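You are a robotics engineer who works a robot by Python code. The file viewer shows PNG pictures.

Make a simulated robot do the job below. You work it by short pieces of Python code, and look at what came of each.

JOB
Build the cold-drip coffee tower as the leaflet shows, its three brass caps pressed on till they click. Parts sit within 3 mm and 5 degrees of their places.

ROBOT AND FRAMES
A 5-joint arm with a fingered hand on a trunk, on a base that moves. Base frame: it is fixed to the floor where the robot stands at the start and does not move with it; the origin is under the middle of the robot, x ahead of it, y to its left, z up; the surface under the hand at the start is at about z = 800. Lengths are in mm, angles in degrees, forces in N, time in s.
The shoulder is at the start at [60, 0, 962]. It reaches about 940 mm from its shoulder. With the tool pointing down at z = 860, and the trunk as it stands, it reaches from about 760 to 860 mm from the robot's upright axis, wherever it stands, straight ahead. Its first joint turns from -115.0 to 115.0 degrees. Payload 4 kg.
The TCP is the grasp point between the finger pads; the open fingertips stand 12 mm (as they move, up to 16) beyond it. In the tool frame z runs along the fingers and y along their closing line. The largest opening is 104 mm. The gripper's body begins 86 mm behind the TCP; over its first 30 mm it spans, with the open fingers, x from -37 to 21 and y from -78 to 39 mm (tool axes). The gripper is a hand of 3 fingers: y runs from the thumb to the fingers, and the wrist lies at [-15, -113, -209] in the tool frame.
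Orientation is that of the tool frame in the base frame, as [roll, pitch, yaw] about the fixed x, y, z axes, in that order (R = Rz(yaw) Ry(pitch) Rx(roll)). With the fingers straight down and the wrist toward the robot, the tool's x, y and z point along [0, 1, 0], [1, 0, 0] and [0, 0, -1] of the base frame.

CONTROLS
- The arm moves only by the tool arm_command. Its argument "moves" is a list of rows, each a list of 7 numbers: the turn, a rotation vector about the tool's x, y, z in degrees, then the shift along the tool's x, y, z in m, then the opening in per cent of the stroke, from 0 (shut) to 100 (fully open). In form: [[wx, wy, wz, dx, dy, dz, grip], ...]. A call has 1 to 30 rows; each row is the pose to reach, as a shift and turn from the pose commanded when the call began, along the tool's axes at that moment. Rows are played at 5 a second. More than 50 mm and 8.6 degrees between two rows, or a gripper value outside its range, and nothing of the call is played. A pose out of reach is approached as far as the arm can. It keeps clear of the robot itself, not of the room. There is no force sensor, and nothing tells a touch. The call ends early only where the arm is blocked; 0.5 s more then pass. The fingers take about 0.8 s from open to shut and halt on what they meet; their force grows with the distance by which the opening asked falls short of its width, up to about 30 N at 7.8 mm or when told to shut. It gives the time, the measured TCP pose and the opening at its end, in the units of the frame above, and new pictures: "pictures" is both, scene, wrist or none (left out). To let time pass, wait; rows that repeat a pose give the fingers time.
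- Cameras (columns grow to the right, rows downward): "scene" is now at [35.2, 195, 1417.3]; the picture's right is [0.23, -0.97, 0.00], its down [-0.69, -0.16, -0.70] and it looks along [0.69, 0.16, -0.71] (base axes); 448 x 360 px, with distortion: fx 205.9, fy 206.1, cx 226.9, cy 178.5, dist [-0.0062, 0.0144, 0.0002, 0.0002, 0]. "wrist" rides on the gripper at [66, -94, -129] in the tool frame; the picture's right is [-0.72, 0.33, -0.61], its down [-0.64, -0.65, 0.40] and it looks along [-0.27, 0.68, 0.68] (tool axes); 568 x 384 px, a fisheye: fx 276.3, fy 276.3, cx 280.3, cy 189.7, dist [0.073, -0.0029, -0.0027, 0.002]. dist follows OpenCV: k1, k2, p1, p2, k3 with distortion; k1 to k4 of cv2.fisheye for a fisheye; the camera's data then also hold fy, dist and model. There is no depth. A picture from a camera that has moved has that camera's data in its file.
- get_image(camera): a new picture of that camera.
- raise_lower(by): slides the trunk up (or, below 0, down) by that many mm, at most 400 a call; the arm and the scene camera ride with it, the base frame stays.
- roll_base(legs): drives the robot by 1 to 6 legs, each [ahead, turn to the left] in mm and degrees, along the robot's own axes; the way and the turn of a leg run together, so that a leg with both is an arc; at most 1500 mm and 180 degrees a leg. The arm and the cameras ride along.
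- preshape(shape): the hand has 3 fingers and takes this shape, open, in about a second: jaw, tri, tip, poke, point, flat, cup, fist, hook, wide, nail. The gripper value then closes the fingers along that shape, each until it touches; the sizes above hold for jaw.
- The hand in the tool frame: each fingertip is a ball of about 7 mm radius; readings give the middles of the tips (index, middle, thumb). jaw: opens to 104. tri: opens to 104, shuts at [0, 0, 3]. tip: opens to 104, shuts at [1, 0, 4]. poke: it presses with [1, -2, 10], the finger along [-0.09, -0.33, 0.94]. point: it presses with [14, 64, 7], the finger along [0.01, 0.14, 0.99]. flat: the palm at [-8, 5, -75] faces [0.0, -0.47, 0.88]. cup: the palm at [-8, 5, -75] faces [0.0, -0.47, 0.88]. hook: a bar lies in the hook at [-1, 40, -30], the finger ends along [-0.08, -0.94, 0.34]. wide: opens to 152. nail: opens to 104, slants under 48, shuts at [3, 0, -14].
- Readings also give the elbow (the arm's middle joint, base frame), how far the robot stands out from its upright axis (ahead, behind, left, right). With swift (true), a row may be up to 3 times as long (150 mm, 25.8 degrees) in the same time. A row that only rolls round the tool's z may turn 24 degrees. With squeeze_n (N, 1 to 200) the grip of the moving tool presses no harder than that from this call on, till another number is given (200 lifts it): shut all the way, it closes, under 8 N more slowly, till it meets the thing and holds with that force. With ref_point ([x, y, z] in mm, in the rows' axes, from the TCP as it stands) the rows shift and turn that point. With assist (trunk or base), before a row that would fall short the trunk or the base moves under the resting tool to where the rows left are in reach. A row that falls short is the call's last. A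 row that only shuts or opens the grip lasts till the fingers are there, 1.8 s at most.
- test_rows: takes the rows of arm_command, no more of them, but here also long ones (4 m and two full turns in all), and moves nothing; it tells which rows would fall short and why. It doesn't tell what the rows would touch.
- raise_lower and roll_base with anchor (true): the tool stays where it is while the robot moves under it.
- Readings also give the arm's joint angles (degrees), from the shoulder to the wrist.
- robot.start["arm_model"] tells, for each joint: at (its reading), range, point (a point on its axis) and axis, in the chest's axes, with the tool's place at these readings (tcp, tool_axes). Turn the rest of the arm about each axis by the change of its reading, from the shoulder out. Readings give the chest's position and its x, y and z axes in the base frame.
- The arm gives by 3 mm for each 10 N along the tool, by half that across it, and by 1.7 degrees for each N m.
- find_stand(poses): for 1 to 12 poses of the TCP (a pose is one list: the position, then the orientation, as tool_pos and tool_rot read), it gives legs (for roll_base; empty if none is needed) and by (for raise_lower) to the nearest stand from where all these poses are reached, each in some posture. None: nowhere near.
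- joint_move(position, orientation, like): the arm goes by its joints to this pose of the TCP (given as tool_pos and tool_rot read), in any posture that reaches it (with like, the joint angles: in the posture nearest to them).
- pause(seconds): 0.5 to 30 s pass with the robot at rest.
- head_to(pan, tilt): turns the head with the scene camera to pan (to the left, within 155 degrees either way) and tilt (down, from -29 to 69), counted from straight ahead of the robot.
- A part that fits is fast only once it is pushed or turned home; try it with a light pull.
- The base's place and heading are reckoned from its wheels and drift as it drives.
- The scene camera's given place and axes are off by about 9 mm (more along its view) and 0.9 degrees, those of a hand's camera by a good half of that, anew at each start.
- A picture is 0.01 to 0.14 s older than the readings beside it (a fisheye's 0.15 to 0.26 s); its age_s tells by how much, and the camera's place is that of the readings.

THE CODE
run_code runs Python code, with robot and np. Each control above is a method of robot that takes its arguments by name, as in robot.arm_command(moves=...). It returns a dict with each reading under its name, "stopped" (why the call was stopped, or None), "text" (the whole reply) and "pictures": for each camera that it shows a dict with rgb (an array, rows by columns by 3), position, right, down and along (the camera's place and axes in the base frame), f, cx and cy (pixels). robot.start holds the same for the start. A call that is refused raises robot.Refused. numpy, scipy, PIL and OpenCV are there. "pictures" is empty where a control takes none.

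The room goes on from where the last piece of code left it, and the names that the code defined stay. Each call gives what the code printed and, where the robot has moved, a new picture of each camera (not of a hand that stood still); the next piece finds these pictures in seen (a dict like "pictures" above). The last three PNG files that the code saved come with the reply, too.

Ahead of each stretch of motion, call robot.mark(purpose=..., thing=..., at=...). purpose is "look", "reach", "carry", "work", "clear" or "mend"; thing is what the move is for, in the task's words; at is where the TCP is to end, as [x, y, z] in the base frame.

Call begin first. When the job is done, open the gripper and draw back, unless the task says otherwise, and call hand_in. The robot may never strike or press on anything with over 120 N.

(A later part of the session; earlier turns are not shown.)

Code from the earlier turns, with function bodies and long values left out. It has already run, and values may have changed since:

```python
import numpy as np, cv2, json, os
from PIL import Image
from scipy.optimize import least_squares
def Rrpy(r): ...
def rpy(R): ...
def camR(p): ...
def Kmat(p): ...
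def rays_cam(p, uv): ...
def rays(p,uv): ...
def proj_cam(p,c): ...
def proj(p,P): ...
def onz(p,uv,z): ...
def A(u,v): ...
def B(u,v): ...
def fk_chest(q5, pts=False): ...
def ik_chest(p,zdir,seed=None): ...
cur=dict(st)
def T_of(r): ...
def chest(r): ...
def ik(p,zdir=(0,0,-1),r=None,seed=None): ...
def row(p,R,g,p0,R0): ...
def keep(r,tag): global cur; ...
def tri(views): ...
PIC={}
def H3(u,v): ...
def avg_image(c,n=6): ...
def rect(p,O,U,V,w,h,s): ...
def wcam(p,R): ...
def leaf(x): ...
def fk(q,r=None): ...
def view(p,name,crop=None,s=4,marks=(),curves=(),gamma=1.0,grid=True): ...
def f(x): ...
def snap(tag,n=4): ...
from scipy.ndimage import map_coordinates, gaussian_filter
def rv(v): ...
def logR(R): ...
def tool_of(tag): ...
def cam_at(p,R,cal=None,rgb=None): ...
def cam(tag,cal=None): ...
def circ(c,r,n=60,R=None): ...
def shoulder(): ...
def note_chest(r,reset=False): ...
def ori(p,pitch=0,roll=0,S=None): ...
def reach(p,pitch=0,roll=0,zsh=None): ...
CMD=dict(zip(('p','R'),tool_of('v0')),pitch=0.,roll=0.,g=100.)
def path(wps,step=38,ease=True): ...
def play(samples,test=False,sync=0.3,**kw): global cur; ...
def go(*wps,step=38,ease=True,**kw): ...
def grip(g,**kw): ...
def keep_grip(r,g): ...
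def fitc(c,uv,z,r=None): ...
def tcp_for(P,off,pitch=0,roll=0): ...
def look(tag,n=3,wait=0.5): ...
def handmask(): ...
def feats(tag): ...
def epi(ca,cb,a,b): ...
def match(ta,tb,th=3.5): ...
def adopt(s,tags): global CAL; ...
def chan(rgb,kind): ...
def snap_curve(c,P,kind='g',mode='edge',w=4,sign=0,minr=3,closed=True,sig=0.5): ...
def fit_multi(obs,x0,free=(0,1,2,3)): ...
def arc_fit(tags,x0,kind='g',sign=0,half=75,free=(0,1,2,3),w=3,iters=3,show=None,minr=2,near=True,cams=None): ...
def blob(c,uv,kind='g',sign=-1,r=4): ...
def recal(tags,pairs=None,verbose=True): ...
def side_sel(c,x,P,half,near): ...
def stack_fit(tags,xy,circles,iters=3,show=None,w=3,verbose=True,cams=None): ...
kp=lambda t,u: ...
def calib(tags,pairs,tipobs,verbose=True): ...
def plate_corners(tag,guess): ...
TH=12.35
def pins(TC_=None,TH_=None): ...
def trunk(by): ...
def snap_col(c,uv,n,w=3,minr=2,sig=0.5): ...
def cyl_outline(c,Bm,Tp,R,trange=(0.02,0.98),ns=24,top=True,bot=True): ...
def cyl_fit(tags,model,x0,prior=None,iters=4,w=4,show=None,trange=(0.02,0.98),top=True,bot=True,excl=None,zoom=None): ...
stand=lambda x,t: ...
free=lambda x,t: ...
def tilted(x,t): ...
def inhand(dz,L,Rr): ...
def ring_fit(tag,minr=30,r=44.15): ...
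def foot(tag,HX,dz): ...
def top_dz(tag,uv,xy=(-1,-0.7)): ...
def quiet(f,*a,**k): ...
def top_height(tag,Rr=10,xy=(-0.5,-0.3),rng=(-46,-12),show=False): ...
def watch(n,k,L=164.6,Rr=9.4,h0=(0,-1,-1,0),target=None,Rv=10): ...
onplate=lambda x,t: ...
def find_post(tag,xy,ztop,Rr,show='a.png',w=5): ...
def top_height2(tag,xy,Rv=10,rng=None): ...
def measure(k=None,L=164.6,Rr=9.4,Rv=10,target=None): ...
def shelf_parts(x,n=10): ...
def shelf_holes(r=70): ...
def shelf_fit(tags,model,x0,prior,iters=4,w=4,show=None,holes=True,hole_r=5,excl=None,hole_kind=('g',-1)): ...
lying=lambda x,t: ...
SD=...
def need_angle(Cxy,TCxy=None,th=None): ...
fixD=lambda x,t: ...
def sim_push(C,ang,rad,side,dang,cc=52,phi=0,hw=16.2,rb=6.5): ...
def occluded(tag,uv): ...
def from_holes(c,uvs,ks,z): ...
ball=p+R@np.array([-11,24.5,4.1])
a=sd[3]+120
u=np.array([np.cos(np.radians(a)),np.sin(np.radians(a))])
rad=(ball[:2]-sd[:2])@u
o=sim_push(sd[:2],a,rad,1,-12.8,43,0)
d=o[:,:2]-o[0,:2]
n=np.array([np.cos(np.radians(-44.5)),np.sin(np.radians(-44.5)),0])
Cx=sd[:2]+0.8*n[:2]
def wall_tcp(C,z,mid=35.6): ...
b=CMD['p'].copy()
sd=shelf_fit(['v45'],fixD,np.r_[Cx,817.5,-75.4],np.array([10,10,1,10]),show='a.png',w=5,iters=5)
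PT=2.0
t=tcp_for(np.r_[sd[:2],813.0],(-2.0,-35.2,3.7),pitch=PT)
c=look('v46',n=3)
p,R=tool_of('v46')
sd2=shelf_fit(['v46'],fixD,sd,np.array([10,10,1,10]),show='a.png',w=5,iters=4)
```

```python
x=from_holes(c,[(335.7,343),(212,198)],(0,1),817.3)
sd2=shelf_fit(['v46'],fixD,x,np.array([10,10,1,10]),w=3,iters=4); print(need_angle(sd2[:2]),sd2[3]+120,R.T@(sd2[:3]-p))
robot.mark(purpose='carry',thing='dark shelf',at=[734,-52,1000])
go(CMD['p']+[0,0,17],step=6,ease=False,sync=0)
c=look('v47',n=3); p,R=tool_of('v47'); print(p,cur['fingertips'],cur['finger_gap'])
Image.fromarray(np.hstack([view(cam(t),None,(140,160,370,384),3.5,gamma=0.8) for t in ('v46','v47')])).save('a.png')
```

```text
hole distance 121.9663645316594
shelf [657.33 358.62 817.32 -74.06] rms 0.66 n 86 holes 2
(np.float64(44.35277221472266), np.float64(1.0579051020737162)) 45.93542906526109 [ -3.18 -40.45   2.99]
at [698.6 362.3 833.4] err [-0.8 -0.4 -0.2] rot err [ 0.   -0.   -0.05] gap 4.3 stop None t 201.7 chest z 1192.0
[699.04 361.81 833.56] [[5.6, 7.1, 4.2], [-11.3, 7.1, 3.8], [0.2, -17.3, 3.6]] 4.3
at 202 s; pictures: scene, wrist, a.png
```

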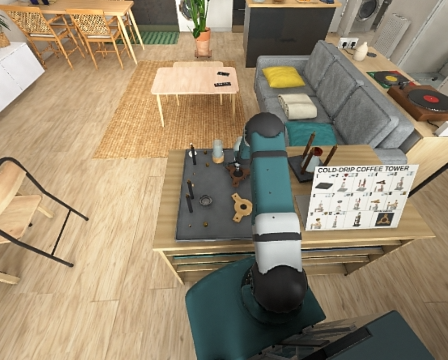

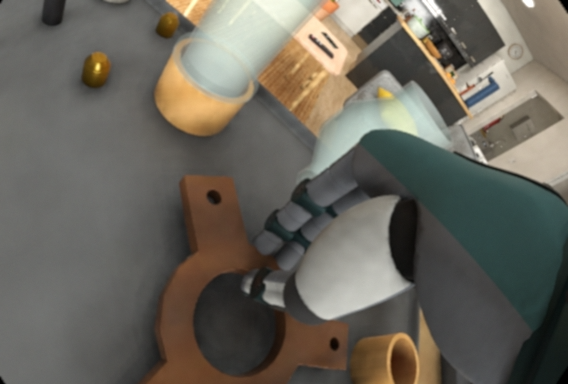

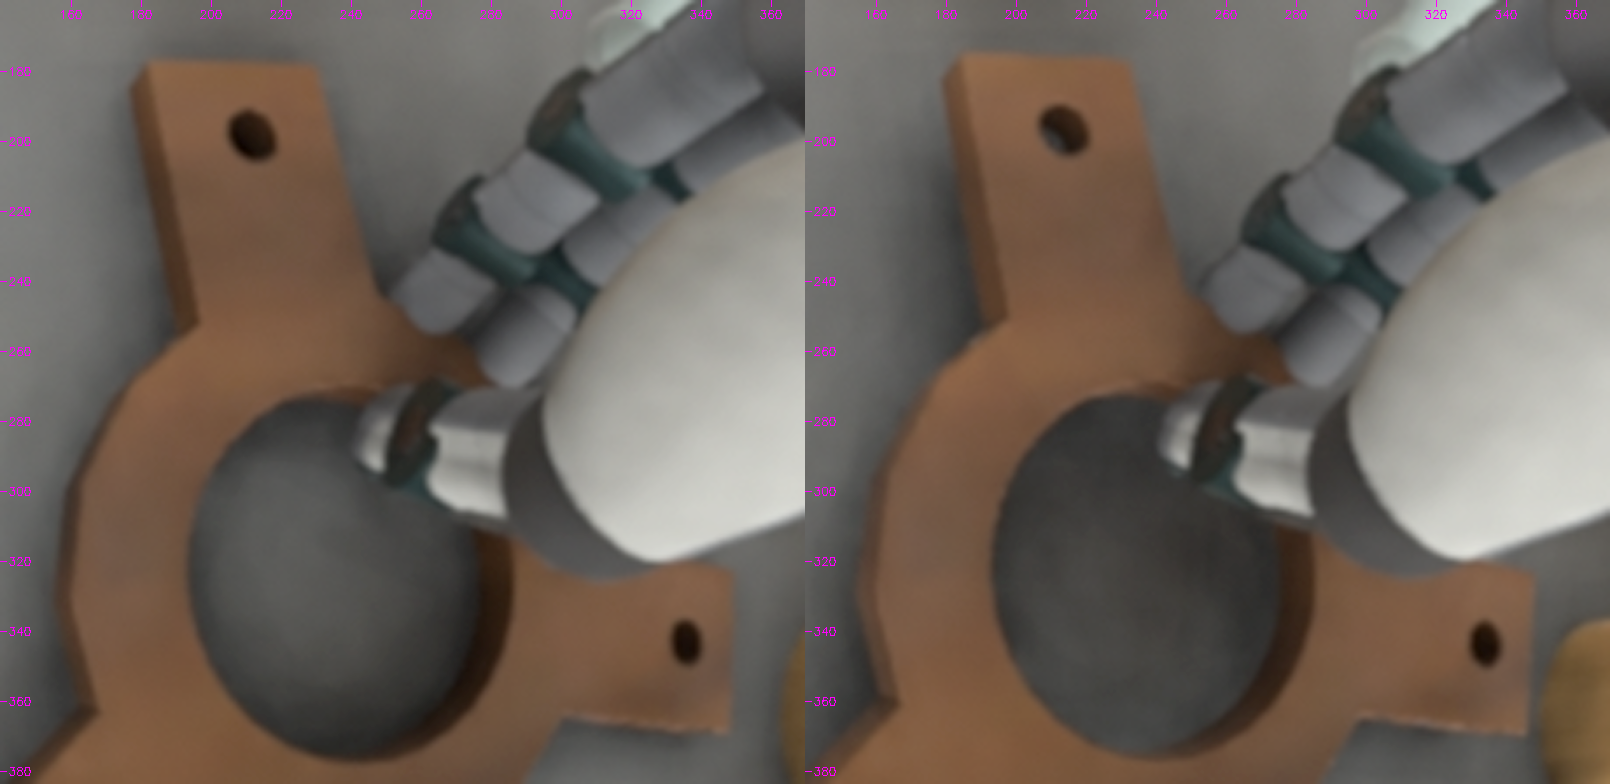

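```python
FLIP=np.diag([1,-1,-1.])
def held(dims,th=8.0):
    def m(x,t):
        p,R=tool_of(t); return p+R@x[:3],R@rv([x[3],x[4],0])@rv([0,0,x[5]])@FLIP,dims,th,70.1
    return m
p46,R46=tool_of('v46'); Rs=R46.T@rv([0,0,sd2[3]])@FLIP.T; yaw0=np.degrees(np.arctan2(Rs[1,0],Rs[0,0])); tl=logR(Rs@rv([0,0,yaw0]).T)
HS0=np.r_[R46.T@(sd2[:3]-p46),tl[:2],yaw0]; print(HS0)
HSprior=np.array([3,3,1.0,3,3,3]); mD=held(SD[4:8])
HS=shelf_fit(['v47'],mD,HS0,HSprior,w=4,holes=(0,),show='a.png'); print(shelf_fit.sd)
def shelf_world(HS,p,R):
    C=p+R@HS[:3]; Rw=R@rv([HS[3],HS[4],0])@rv([0,0,HS[5]])@FLIP; return C,Rw
C,Rw=shelf_world(HS,*tool_of('v47')); print(C,rpy(Rw))
t=tcp_for(np.r_[703.9,-35.5,1040],HS[:3],pitch=PT); C,Rw=shelf_world(HS,t,ori(t,PT)); print(t,reach(t,PT),rpy(Rw),(rpy(Rw)[2]-TH+60)%120-60)
```

```text
[ -3.18 -40.45   2.99   1.8    0.05 165.3 ]
shelf [ -2.66 -39.96   3.49   1.2    0.64 166.09] rms 0.67 n 88 holes 1
[0.09 0.1  0.23 0.29 0.11 0.08]
[659.3  358.35 828.63] [  0.99   0.36 -74.93]
[ 739.42  -53.68 1044.88] 663.1626498670428 [   0.93    0.43 -106.99] 0.6573143541228603
at 202 s; pictures: a.png
```

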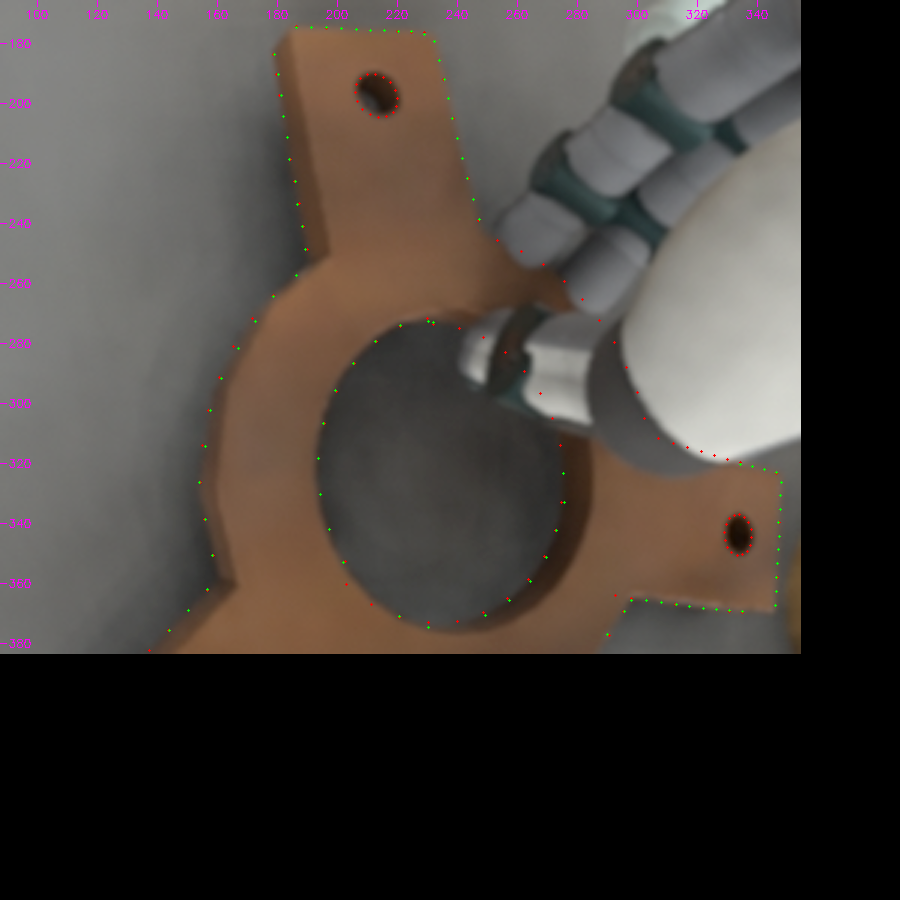

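```python
b=CMD['p'].copy()
go(b+[-4,0,110],(705,300,1030),(730,100,1055),t+[0,0,6],t,step=30,sync=0.15)
c=look('v48',n=4); print(cur['fingertips'],cur['finger_gap'])
HS=shelf_fit(['v48'],mD,HS,HSprior,w=4,holes=False,show='a.png')
rc,u=ring_fit('v48')
cv=[proj(c,np.vstack([circ(np.r_[q,988.5],10,24),circ(np.r_[q,824],10,24),circ(np.r_[q,1009],3.5,12)])) for q in pins(rc)]
view(c,'b.png',(60,150,380,384),4,gamma=0.8,curves=cv+[u])
```

```text
at [ 739.7  -53.1 1044.1] err [ 0.28  0.58 -0.78] rot err [ 0.27  0.07 -0.08] gap 4.5 stop None t 206.9 chest z 1192.1
[[5.6, 7.1, 4.2], [-11.3, 7.1, 3.8], [-0.7, -16.1, 4.3]] 4.5
shelf [ -2.9  -38.49   3.83   2.13   1.01 165.09] rms 0.86 n 71 holes 0
ring [704.22 -35.98] 0.21 44
at 207 s; pictures: scene, wrist, a.png, b.png
```

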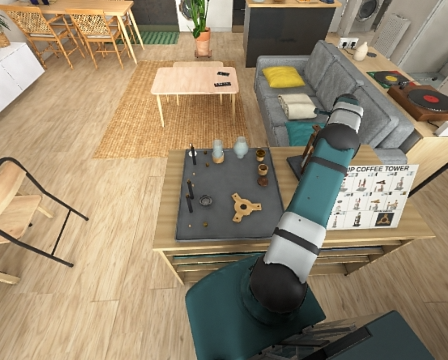

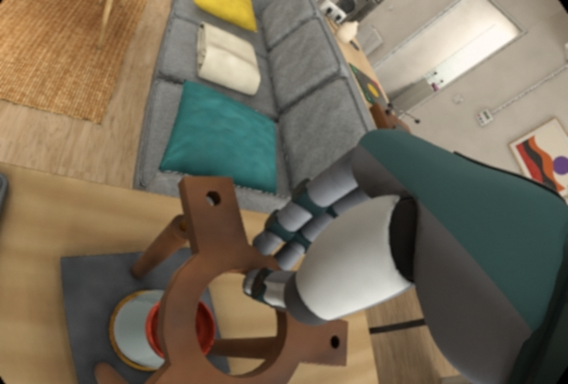

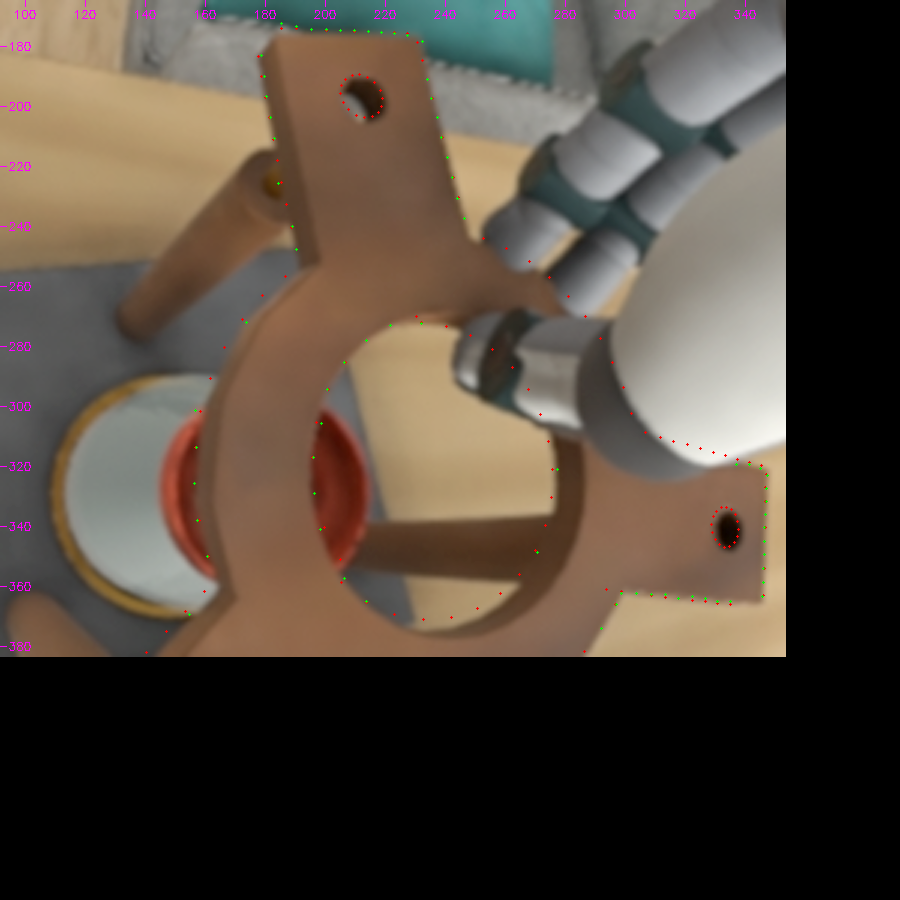

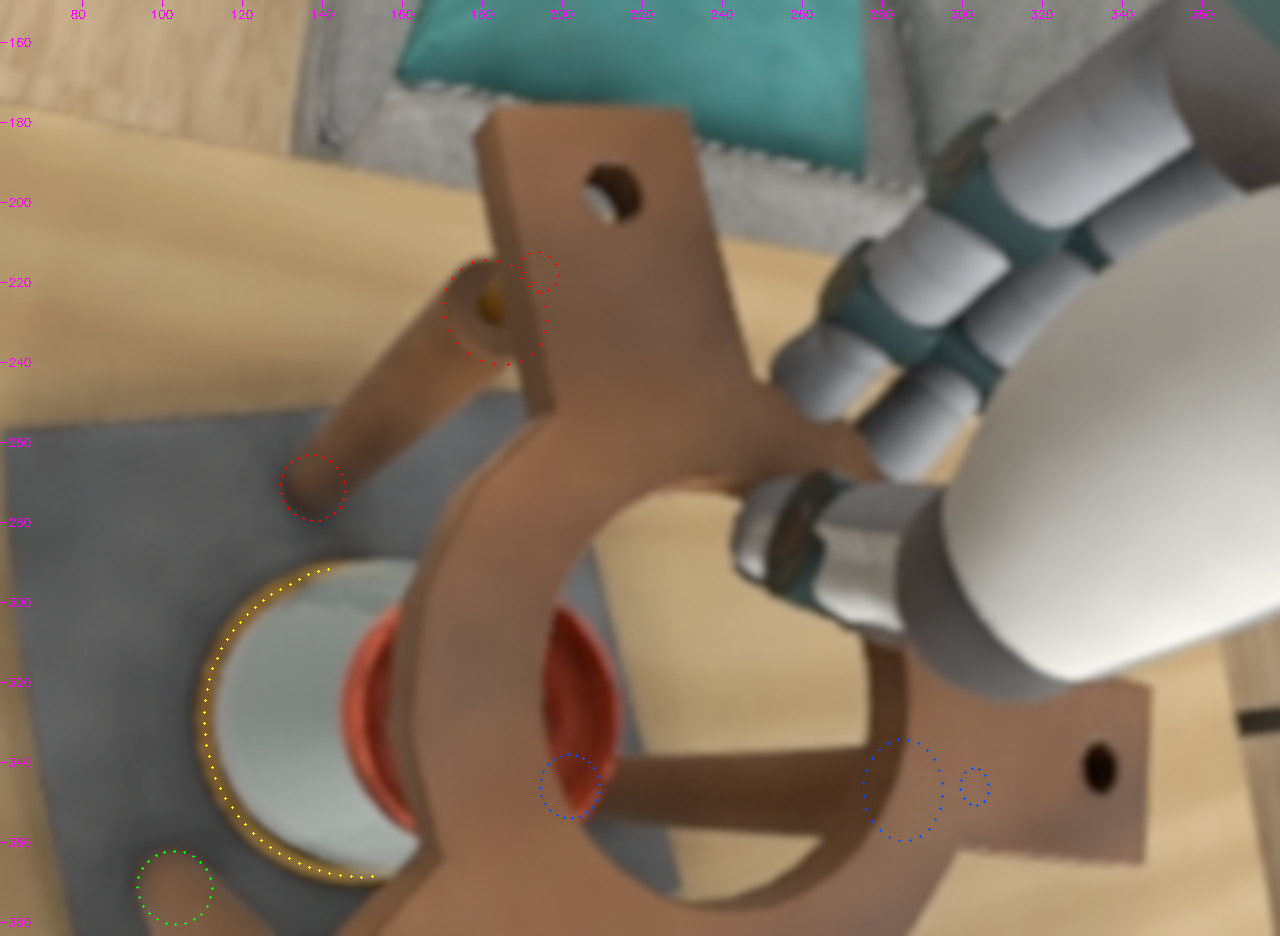

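```python
_sp=shelf_parts
def shelf_parts(x,n=10):
    parts=_sp(x,n); t=np.linspace(0,2*np.pi,14,endpoint=False)
    for P in shelf_holes(70.1): parts.append((P+np.c_[HOLE_R*np.cos(t),HOLE_R*np.sin(t),0*t],np.zeros((14,3))))
    return parts
HOLE_R=4.6
print(shelf_fit(['v47'],mD,[-2.66,-39.96,3.49,1.2,0.64,166.09],HSprior,w=2,holes=False))
HS=shelf_fit(['v48'],mD,[-2.66,-39.96,3.49,1.2,0.64,166.09],HSprior,w=2,holes=False,show='a.png',iters=3)
up=lambda x,t:(np.r_[x[:2],824],np.r_[x[:2],x[2]],9.5)
PT_=[]
for k,tg in enumerate([['v41','v40'],['v41'],['v30']]):
    offs=[]
    for t_ in tg:
        r_,_=quiet(ring_fit,t_); x=quiet(cyl_fit,[t_],up,np.r_[pins(r_)[k],988.5],prior=np.array([3,3,1.5]),w=3); offs.append(np.r_[x[:2]-pins(r_)[k],x[2]])
    print(k,offs); PT_.append(np.mean(offs,0)[:2])
def hole_err(tag,HS,targets):
    C,Rw=shelf_world(HS,*tool_of(tag)); Hh=C+shelf_holes(70.1)@Rw.T-8*Rw[:,2]
    idx=[int(np.argmin(np.linalg.norm(Hh[:,:2]-q,axis=1))) for q in targets]; Hh=Hh[idx]; E=np.array(targets)-Hh[:,:2]
    rr=Hh[:,:2]-Hh[:,:2].mean(0); yaw=np.degrees(np.sum(rr[:,0]*E[:,1]-rr[:,1]*E[:,0])/np.sum(rr**2))
    print('need per hole',E.round(1).tolist(),'mean',E.mean(0),'yaw need',yaw.round(2),'hole z',Hh[:,2]); return E,Hh,yaw
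E,Hh,yaw=hole_err('v48',HS,[q+o_ for q,o_ in zip(pins(rc),PT_)])
```

```text
shelf [ -2.65 -39.95   3.55   1.19   0.67 166.12] rms 0.84 n 114 holes 0
[ -2.65 -39.95   3.55   1.19   0.67 166.12]
shelf [ -2.83 -38.65   3.72   2.38   1.01 165.33] rms 0.81 n 84 holes 0
0 [array([  1.52,  -1.61, 987.13]), array([  2.03,  -1.46, 987.21])]
1 [array([  0.13,  -0.61, 987.03])]
2 [array([ -0.16,   0.27, 986.33])]
need per hole [[1.4, -3.6], [0.7, 0.2], [-2.5, 0.5]] mean [-0.12 -0.96] yaw need -1.89 hole z [1032.58 1032.72 1030.39]
at 207 s; pictures: a.png
```

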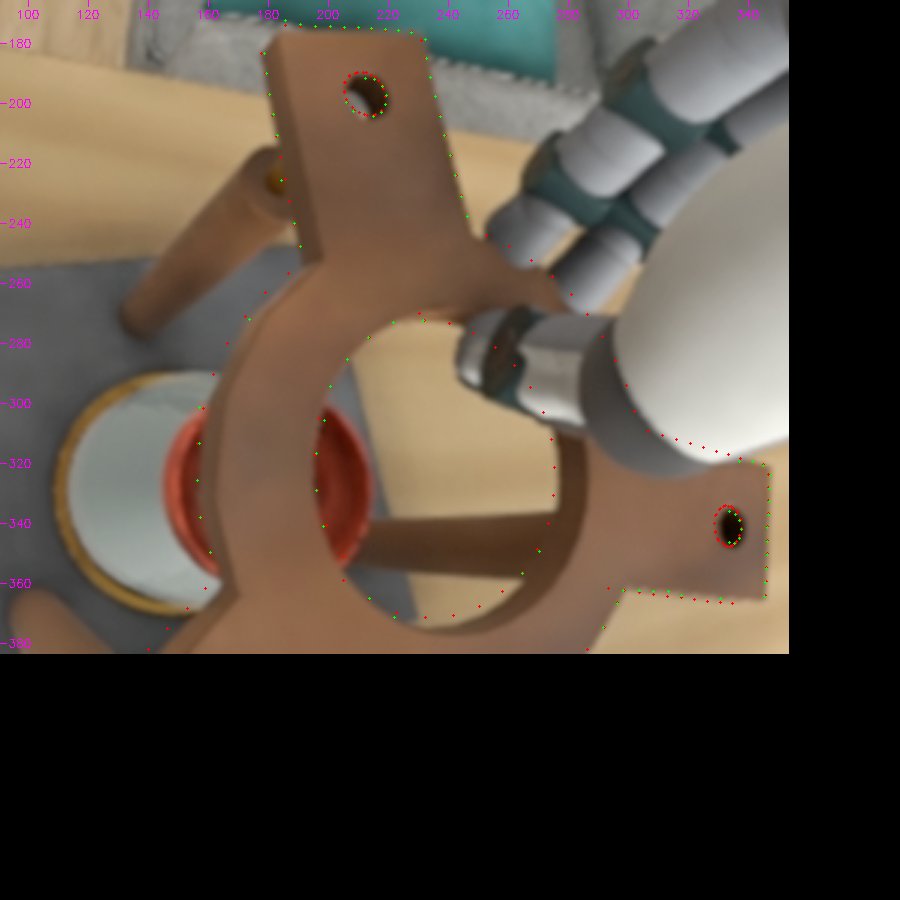

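```python
snap_log=snap_col
def snap_lin(c,uv,n,w=3,minr=2,sig=0.5):
    if 'sm' not in c: c['sm']=[gaussian_filter(c['rgb'][...,k].astype(float),sig) for k in range(3)]
    ss=np.arange(-w,w+.01,0.1); q=uv[:,None,:]+ss[None,:,None]*n[:,None,:]
    v=np.array([map_coordinates(i,[q[...,1],q[...,0]],order=3,mode='nearest',prefilter=False) for i in c['sm']])
    d=np.gradient(v,ss,axis=2); mean=d.mean(0); g=np.sqrt(mean**2+((d-mean)**2).sum(0)*2)
    k=g.argmax(1); i=np.arange(len(uv))
    return q[i,k],(k>0)&(k<len(ss)-1)&(g[i,k]>minr)&(uv[:,0]>1)&(uv[:,0]<566)&(uv[:,1]>1)&(uv[:,1]<382)
snap_col=snap_lin
def joint(x,t):
    dims,th=x[:4],x[4]
    if t=='v45': return np.r_[x[5:8]],rv([0,0,x[8]]),dims,th,70.1
    if t=='v46': return np.r_[x[9:11],x[7]],rv([0,0,x[11]]),dims,th,70.1
    return held(dims,th)(x[12:18],t)
J=shelf_fit(['v48','v46','v45'],joint,np.r_[SD[4:8],8,sd[:4],sd2[:2],sd2[3],-2.7,-39.5,3.5,1.5,0.8,165.7],np.r_[1,1,1,1,0.7,3,3,1,3,3,3,3,HSprior],w=2.5,holes=False,iters=4,show='a.png')
DIMS=J[:4]; HS=J[12:18]; mD=held(DIMS,J[4])
up=lambda x,t:(np.r_[x[:2],824.5],np.r_[x[:2],x[2]],x[3])
for k,tg in enumerate([['v41','v40','w88'],['v41'],['v30','v41']]):
    for t_ in tg:
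        r_,_=quiet(ring_fit,t_); x=quiet(cyl_fit,[t_],up,np.r_[pins(r_)[k],988.5,10],prior=np.array([3,3,1.5,0.3]),w=3); print(k,t_,x[:2]-pins(r_)[k],x[2:])
PT_=[np.array([1.0,-0.8]),np.array([0.1,-0.4]),np.array([-0.1,0.3])]
E,Hh,yaw=hole_err('v48',HS,[q+o_ for q,o_ in zip(pins(rc),PT_)])
```

```text
shelf [ 15.96  83.69  43.48  27.95   8.98 664.48 360.2  817.65 -75.17 657.42 358.78 -74.06  -3.7  -39.48   3.29   0.99   1.46 164.53] rms 0.57 n 323 holes 0
0 v41 [0.59 0.  ] [988.61   9.5 ]
0 v40 [ 0.88 -0.07] [988.37   9.58]
0 w88 [ 0.76 -0.07] [988.35   9.55]
1 v41 [0.44 0.02] [987.81   9.76]
2 v30 [-0.46  1.26] [989.15   9.53]
2 v41 [0.04 0.54] [988.5    9.36]
need per hole [[1.8, -3.4], [2.4, 1.4], [-2.4, 1.2]] mean [ 0.6  -0.28] yaw need -2.47 hole z [1034.57 1031.6  1030.71]
at 207 s; pictures: a.png
```

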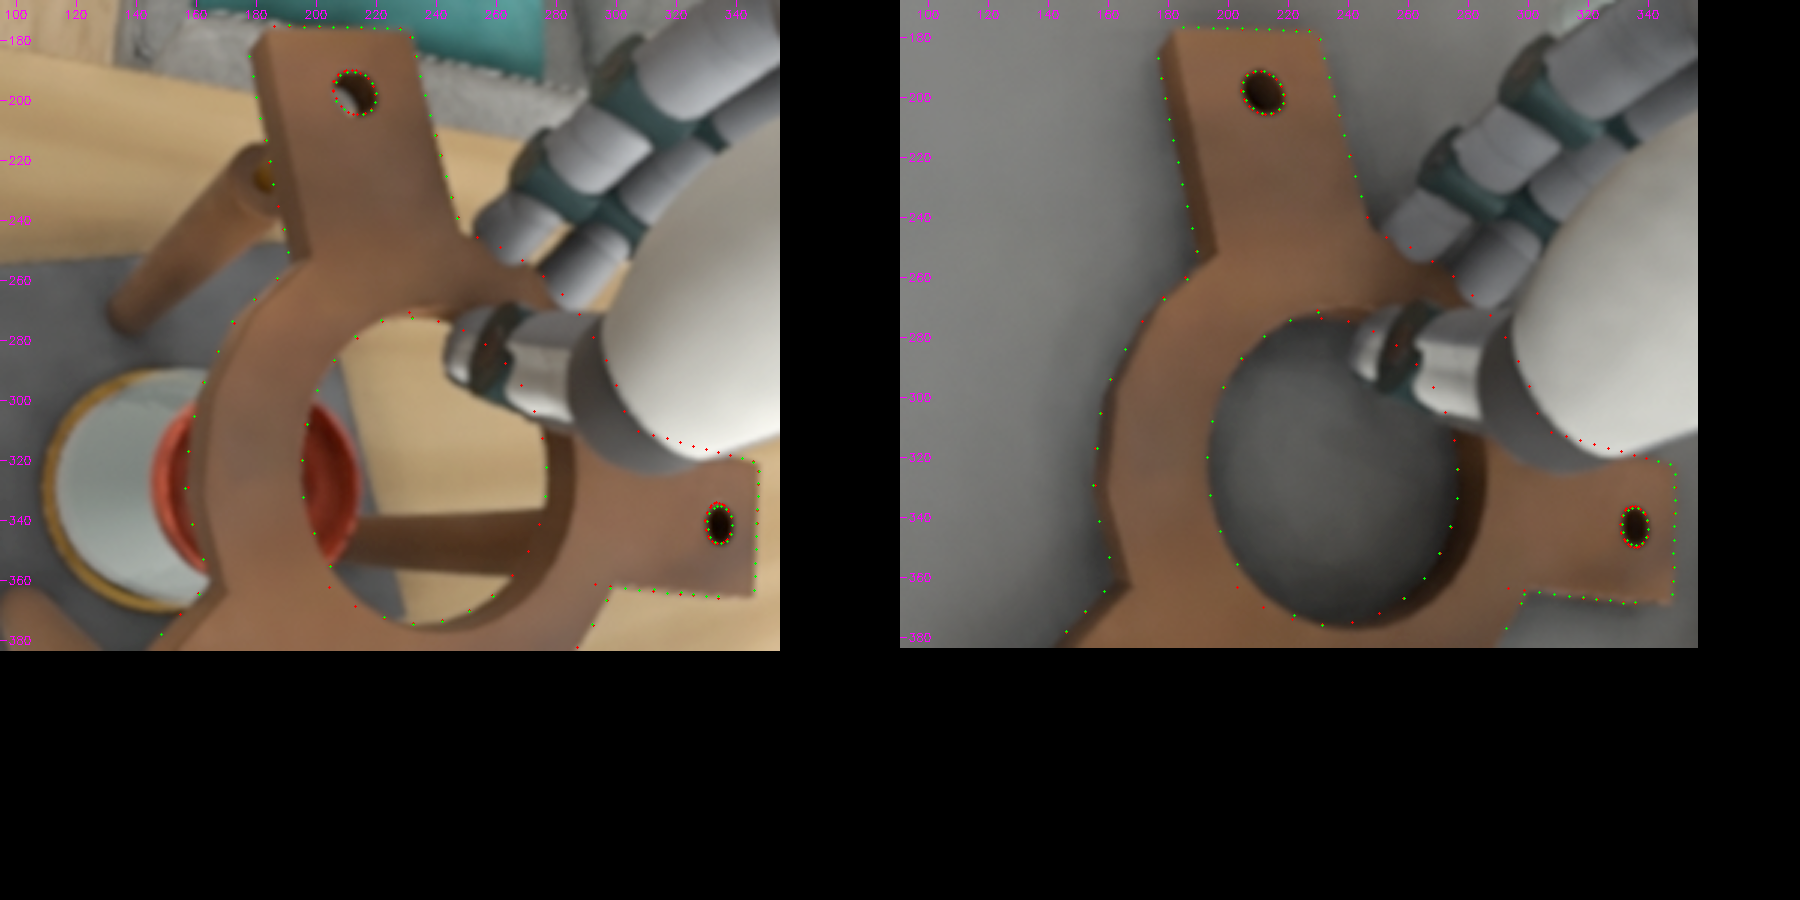

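```python
PT_=[np.array([0.75,0.0]),np.array([0.4,0.0]),np.array([-0.2,0.9])]
def plan_shelf(tag,HS,targets,zlow,wt=0.12,th=9):
    "command that puts the holes over the targets, lowest hole at zlow"
    p,R=tool_of(tag); dp=p-CMD['p']; dR=R@CMD['R'].T
    def holes(x):
        C,Rw=shelf_world(HS,x[:3]+dp,dR@ori(x[:3],x[3],x[4])); Hh=C+shelf_holes(70.1)@Rw.T-th*Rw[:,2]
        return Hh[[int(np.argmin(np.linalg.norm(Hh[:,:2]-q,axis=1))) for q in targets]]
    def f(x):
        Hh=holes(x); return np.r_[(Hh[:,:2]-targets).ravel(),wt*(Hh[:,2]-Hh[:,2].mean()),Hh[:,2].min()-zlow]
    s=least_squares(f,np.r_[CMD['p'],CMD['pitch'],CMD['roll']]); Hh=holes(s.x)
    print('plan',s.x,'left',(np.array(targets)-Hh[:,:2]).round(1).tolist(),'z',Hh[:,2]); return dict(p=s.x[:3],pitch=s.x[3],roll=s.x[4])
tg=[q+o_ for q,o_ in zip(pins(rc),PT_)]
w=plan_shelf('v48',HS,tg,1013.5)
go(w,step=7,sync=0)
c=look('v49',n=4); rc,u=ring_fit('v49')
HS=shelf_fit(['v49'],mD,HS,HSprior,w=2.5,holes=False,iters=3)
tg=[q+o_ for q,o_ in zip(pins(rc),PT_)]; E,Hh,yaw=hole_err('v49',HS,tg)
cv=[proj(c,np.vstack([circ(np.r_[q,988.5],9.5,24),circ(np.r_[q,824],9.5,24),circ(np.r_[q,1009],3.5,12)])) for q in tg]
view(c,'b.png',(60,150,380,384),4,gamma=0.8,curves=cv)
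```

```text
plan [ 739.56  -55.38 1029.58   -0.63    2.77] left [[0.3, 0.0], [-0.1, -0.5], [-0.2, 0.5]] z [1019.26 1020.76 1013.5 ]
at [ 738.7  -56.3 1029.4] err [-0.86 -0.92 -0.18] rot err [-0.2  -0.06  0.16] gap 4.5 stop None t 209.0 chest z 1192.1
ring [703.3  -35.84] 0.18 41
shelf [ -3.93 -39.38   3.75   0.84   1.33 164.4 ] rms 0.6 n 106 holes 0
need per hole [[1.2, 0.8], [1.2, 1.2], [0.1, 2.1]] mean [0.85 1.38] yaw need -0.46 hole z [1019.49 1020.81 1014.63]
at 209 s; pictures: scene, wrist, b.png
```

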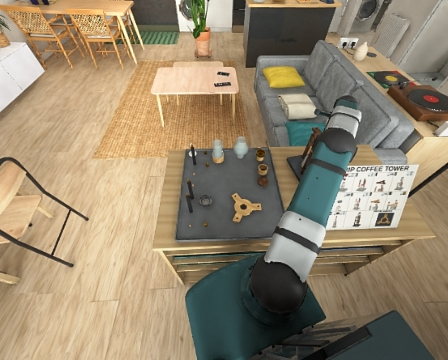

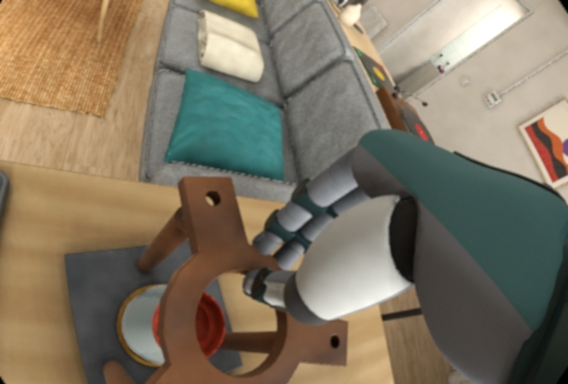

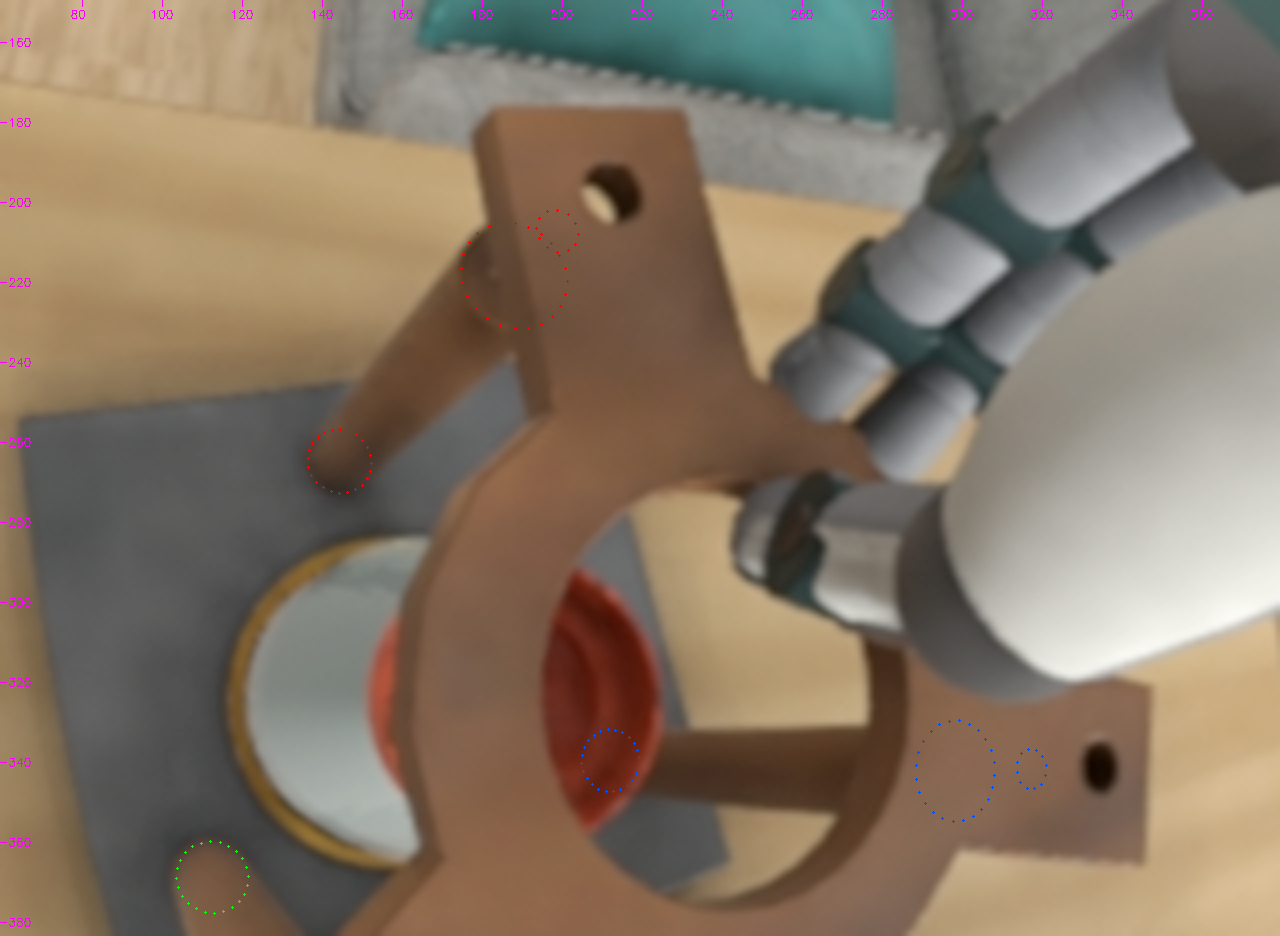

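```python
robot.mark(purpose='work',thing='dark shelf',at=(CMD['p']+[0.8,1.4,-28]).tolist())
t=CMD['p']+[0.8,1.4,0]
go(t+[0,0,-1.5],t+[0,0,-14],step=2.2,ease=False,sync=0)
c=look('v50',n=3); rc,u=ring_fit('v50')
HS1=shelf_fit(['v50'],mD,HS,HSprior,w=4,holes=False,iters=4)
tg=[q+o_ for q,o_ in zip(pins(rc),PT_)]; E,Hh,yaw=hole_err('v50',HS1,tg)
cv=[proj(c,np.vstack([circ(np.r_[q,988.5],9.5,24),circ(np.r_[q,824],9.5,24),circ(np.r_[q,1009],3.5,12)])) for q in tg]
view(c,'b.png',(60,150,380,384),4,gamma=0.8,curves=cv)
```

```text
at [ 740.3  -54.4 1016.1] err [-0.06 -0.42  0.52] rot err [-0.15  0.03  0.25] gap 4.5 stop None t 211.1 chest z 1192.1
ring [704.53 -36.21] 0.21 40
shelf [ -2.87 -39.27   3.53   1.27   0.36 165.98] rms 0.6 n 104 holes 0
need per hole [[-0.5, 0.5], [-1.6, -2.1], [0.5, -0.6]] mean [-0.54 -0.71] yaw need 1.05 hole z [1005.17 1007.77 1002.37]
at 212 s; pictures: scene, wrist, b.png
```

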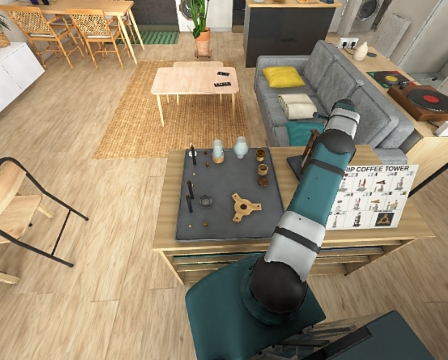

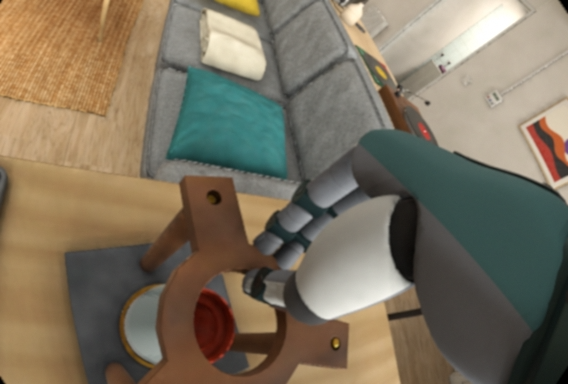

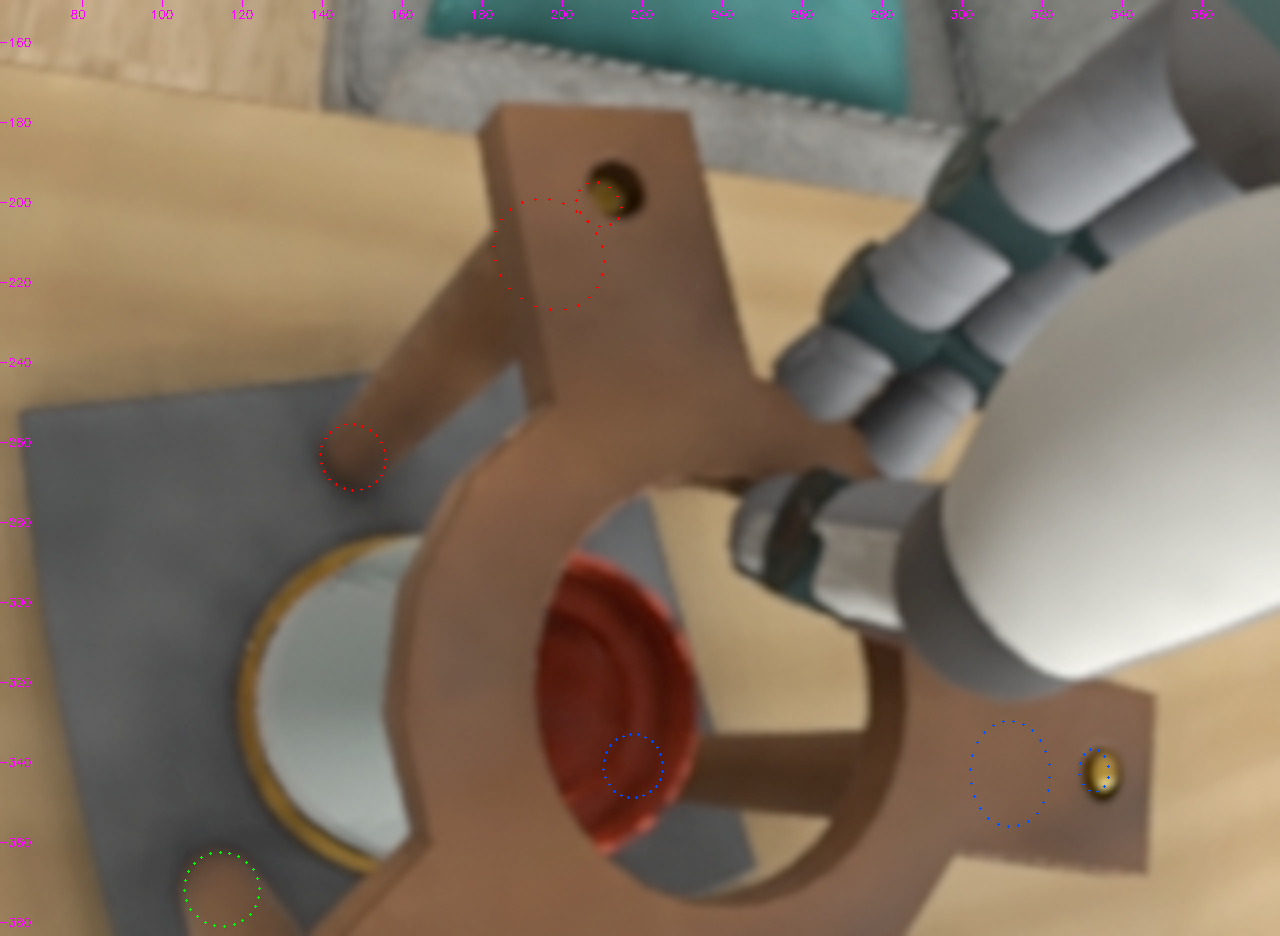

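```python
go(CMD['p']+[-0.6,-0.8,-1],CMD['p']+[-0.6,-0.8,-7],step=2,ease=False,sync=0)
c=look('v51',n=3); rc,u=ring_fit('v51')
HS1=shelf_fit(['v51'],mD,HS1,HSprior,w=4,holes=False,iters=4)
tg=[q+o_ for q,o_ in zip(pins(rc),PT_)]; E,Hh,yaw=hole_err('v51',HS1,tg)
view(PIC['v51']['scene'],'a.png',(280,115,350,185),10)
```

```text
at [ 739.8  -54.9 1009.6] err [ 0.04 -0.12  1.02] rot err [-0.29 -0.    0.32] gap 4.0 stop None t 212.7 chest z 1192.1
ring [704.32 -35.83] 0.18 38
shelf [ -2.7  -39.33   3.37   1.28   0.26 166.16] rms 0.6 n 104 holes 0
need per hole [[-0.3, 1.2], [-1.5, -1.8], [1.0, -0.2]] mean [-0.24 -0.24] yaw need 1.24 hole z [ 998.2  1000.95  995.84]
at 213 s; pictures: scene, wrist, a.png
```

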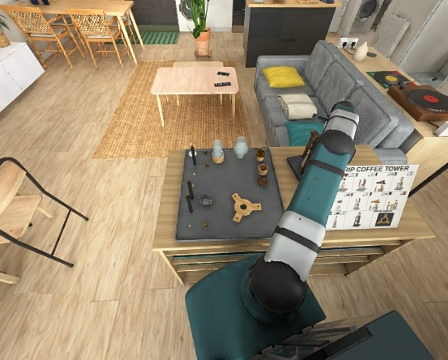

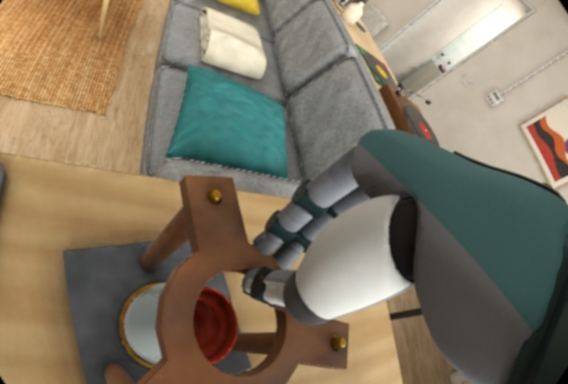

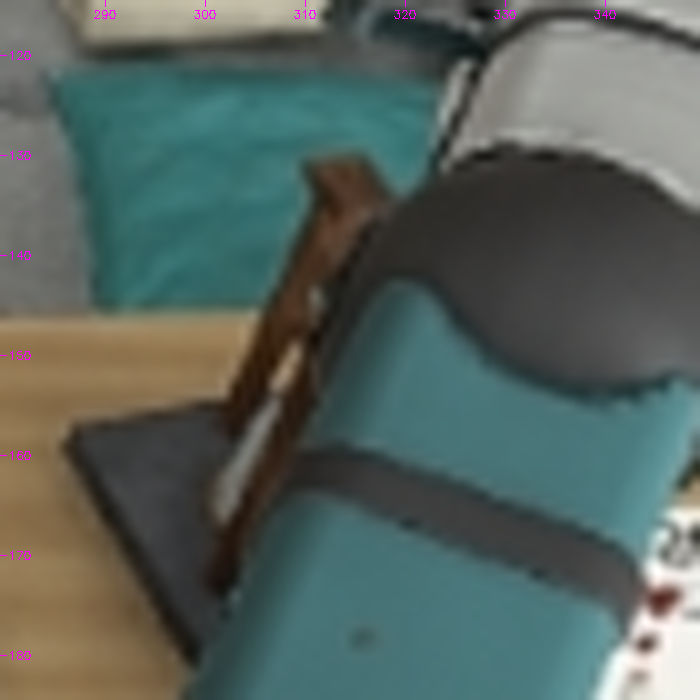

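```python
w=plan_shelf('v51',HS1,tg,988.3,wt=1.0)
go(w,step=2.5,ease=False,sync=0)
p=CMD['p'].copy()
robot.mark(purpose='clear',thing='dark shelf',at=(p+[0,0,80]).tolist())
grip(28,squeeze_n=200)
go(p+[0,0,30],dict(p=p+[-25,40,100],pitch=0,roll=0,g=50),step=28,sync=0.15)
c=look('v52',n=3); rc,u=ring_fit('v52')
placed=lambda x,t:(x[:3],rv([x[4],x[5],0])@rv([0,0,x[3]]),DIMS,9,70.1)
x=shelf_fit(['v52'],placed,np.r_[rc,997.5,TH,0,0],np.array([4,4,3,4,2,2]),w=3,holes=False,show='a.png')
```

```text
plan [ 739.79  -53.79 1001.52    1.08    1.09] left [[0.3, -0.3], [0.2, -0.4], [-0.5, 0.7]] z [989.69 989.38 988.3 ]
at [ 739.   -53.9 1002.7] err [-0.79 -0.11  1.18] rot err [-0.04 -0.12 -0.09] gap 4.0 stop None t 215.1 chest z 1192.1
gap 28.4 tips [[6.3, 20.4, 4.1], [-10.6, 22.5, 4.2], [-0.5, -23.3, 2.8]] pos [739.1, -53.9, 1002.5] [178.9, -0.7, 58.1] None
at [ 712.   -14.4 1101.4] err [-2.79 -0.61 -0.12] rot err [-0.23 -0.21  0.05] gap 50.3 stop None t 218.0 chest z 1192.1
ring [704.08 -36.12] 0.17 32
shelf [704.59 -35.84 997.64  11.81   0.03   0.53] rms 0.65 n 117 holes 0
at 219 s; pictures: scene, wrist, a.png
```

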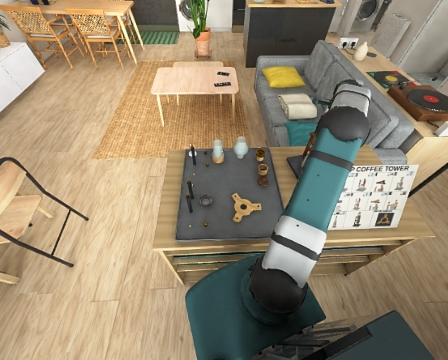

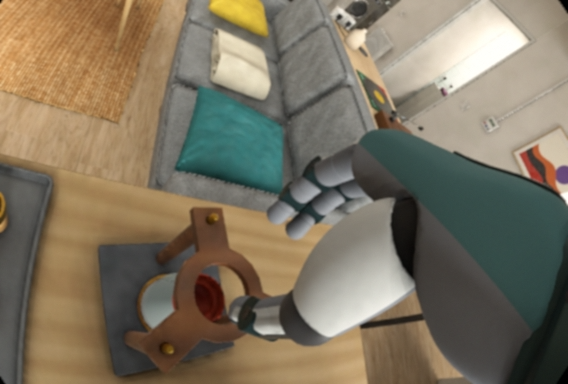

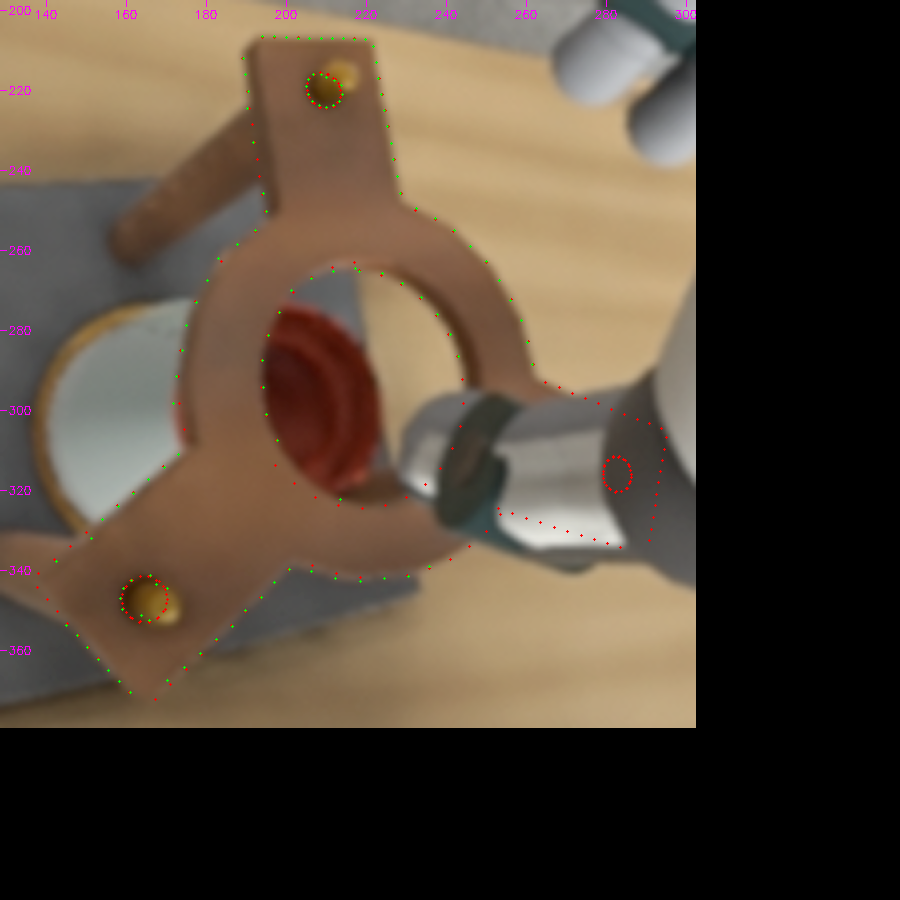

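```python
ims=[robot.get_image(camera='scene') for _ in range(6)]
print(ims[0].keys())
sc=ims[0]['pictures']['scene']
print({k:v for k,v in sc.items() if k!='rgb'})
avg=np.mean([i['pictures']['scene']['rgb'].astype(float) for i in ims],0).astype(np.uint8)
Image.fromarray(avg).resize((448*3,360*3),Image.BICUBIC).save('scene_now.png')
print({k:v for k,v in cur.items() if k not in('pictures','text')})
```

```text
dict_keys(['stopped', 'text', 'taken', 'pictures'])
{'position': array([ -18.9,  457.2, 1636.5]), 'right': array([-0.02, -1.  , -0.  ]), 'down': array([-0.79,  0.02, -0.62]), 'along': array([ 0.62, -0.01, -0.79]), 'f': 205.9, 'cx': 226.9, 'cy': 178.5, 'fy': 206.1, 'dist': array([-0.01,  0.01,  0.  ,  0.  ,  0.  ]), 'model': 'radial', 'age_s': 0.075}
{'stopped': None, 'time_s': 218.5, 'tool_pos': [712.2, -14.5, 1101.0], 'tool_rot': [179.8, 0.1, 60.8], 'finger_gap': 50.3, 'shape': 'jaw', 'fingertips': [[6.1, 31.9, 4.8], [-10.7, 33.1, 3.9], [0.2, -34.3, 3.0]], 'joint angles': [48.2, 48.1, 0.0, 60.8, 0.0, 33.9, -0.1], 'elbow': [304.0, 200.6, 1387.5], 'trunk travel left (down, up)': [-705.0, 285.0], 'robot x, y, heading': [1.7, 315.1, 18.6], 'stands out': [613.0, 286.0, 326.0, 604.0], 'chest position': [3.8, 316.6, 1192.1], 'chest axes': [[0.9461, 0.3238, 0.0], [-0.3238, 0.9461, 0.0001], [0.0001, -0.0001, 1.0]], 'head pan, tilt': [-20.1, 52.0]}
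at 219 s; pictures: scene_now.png
```

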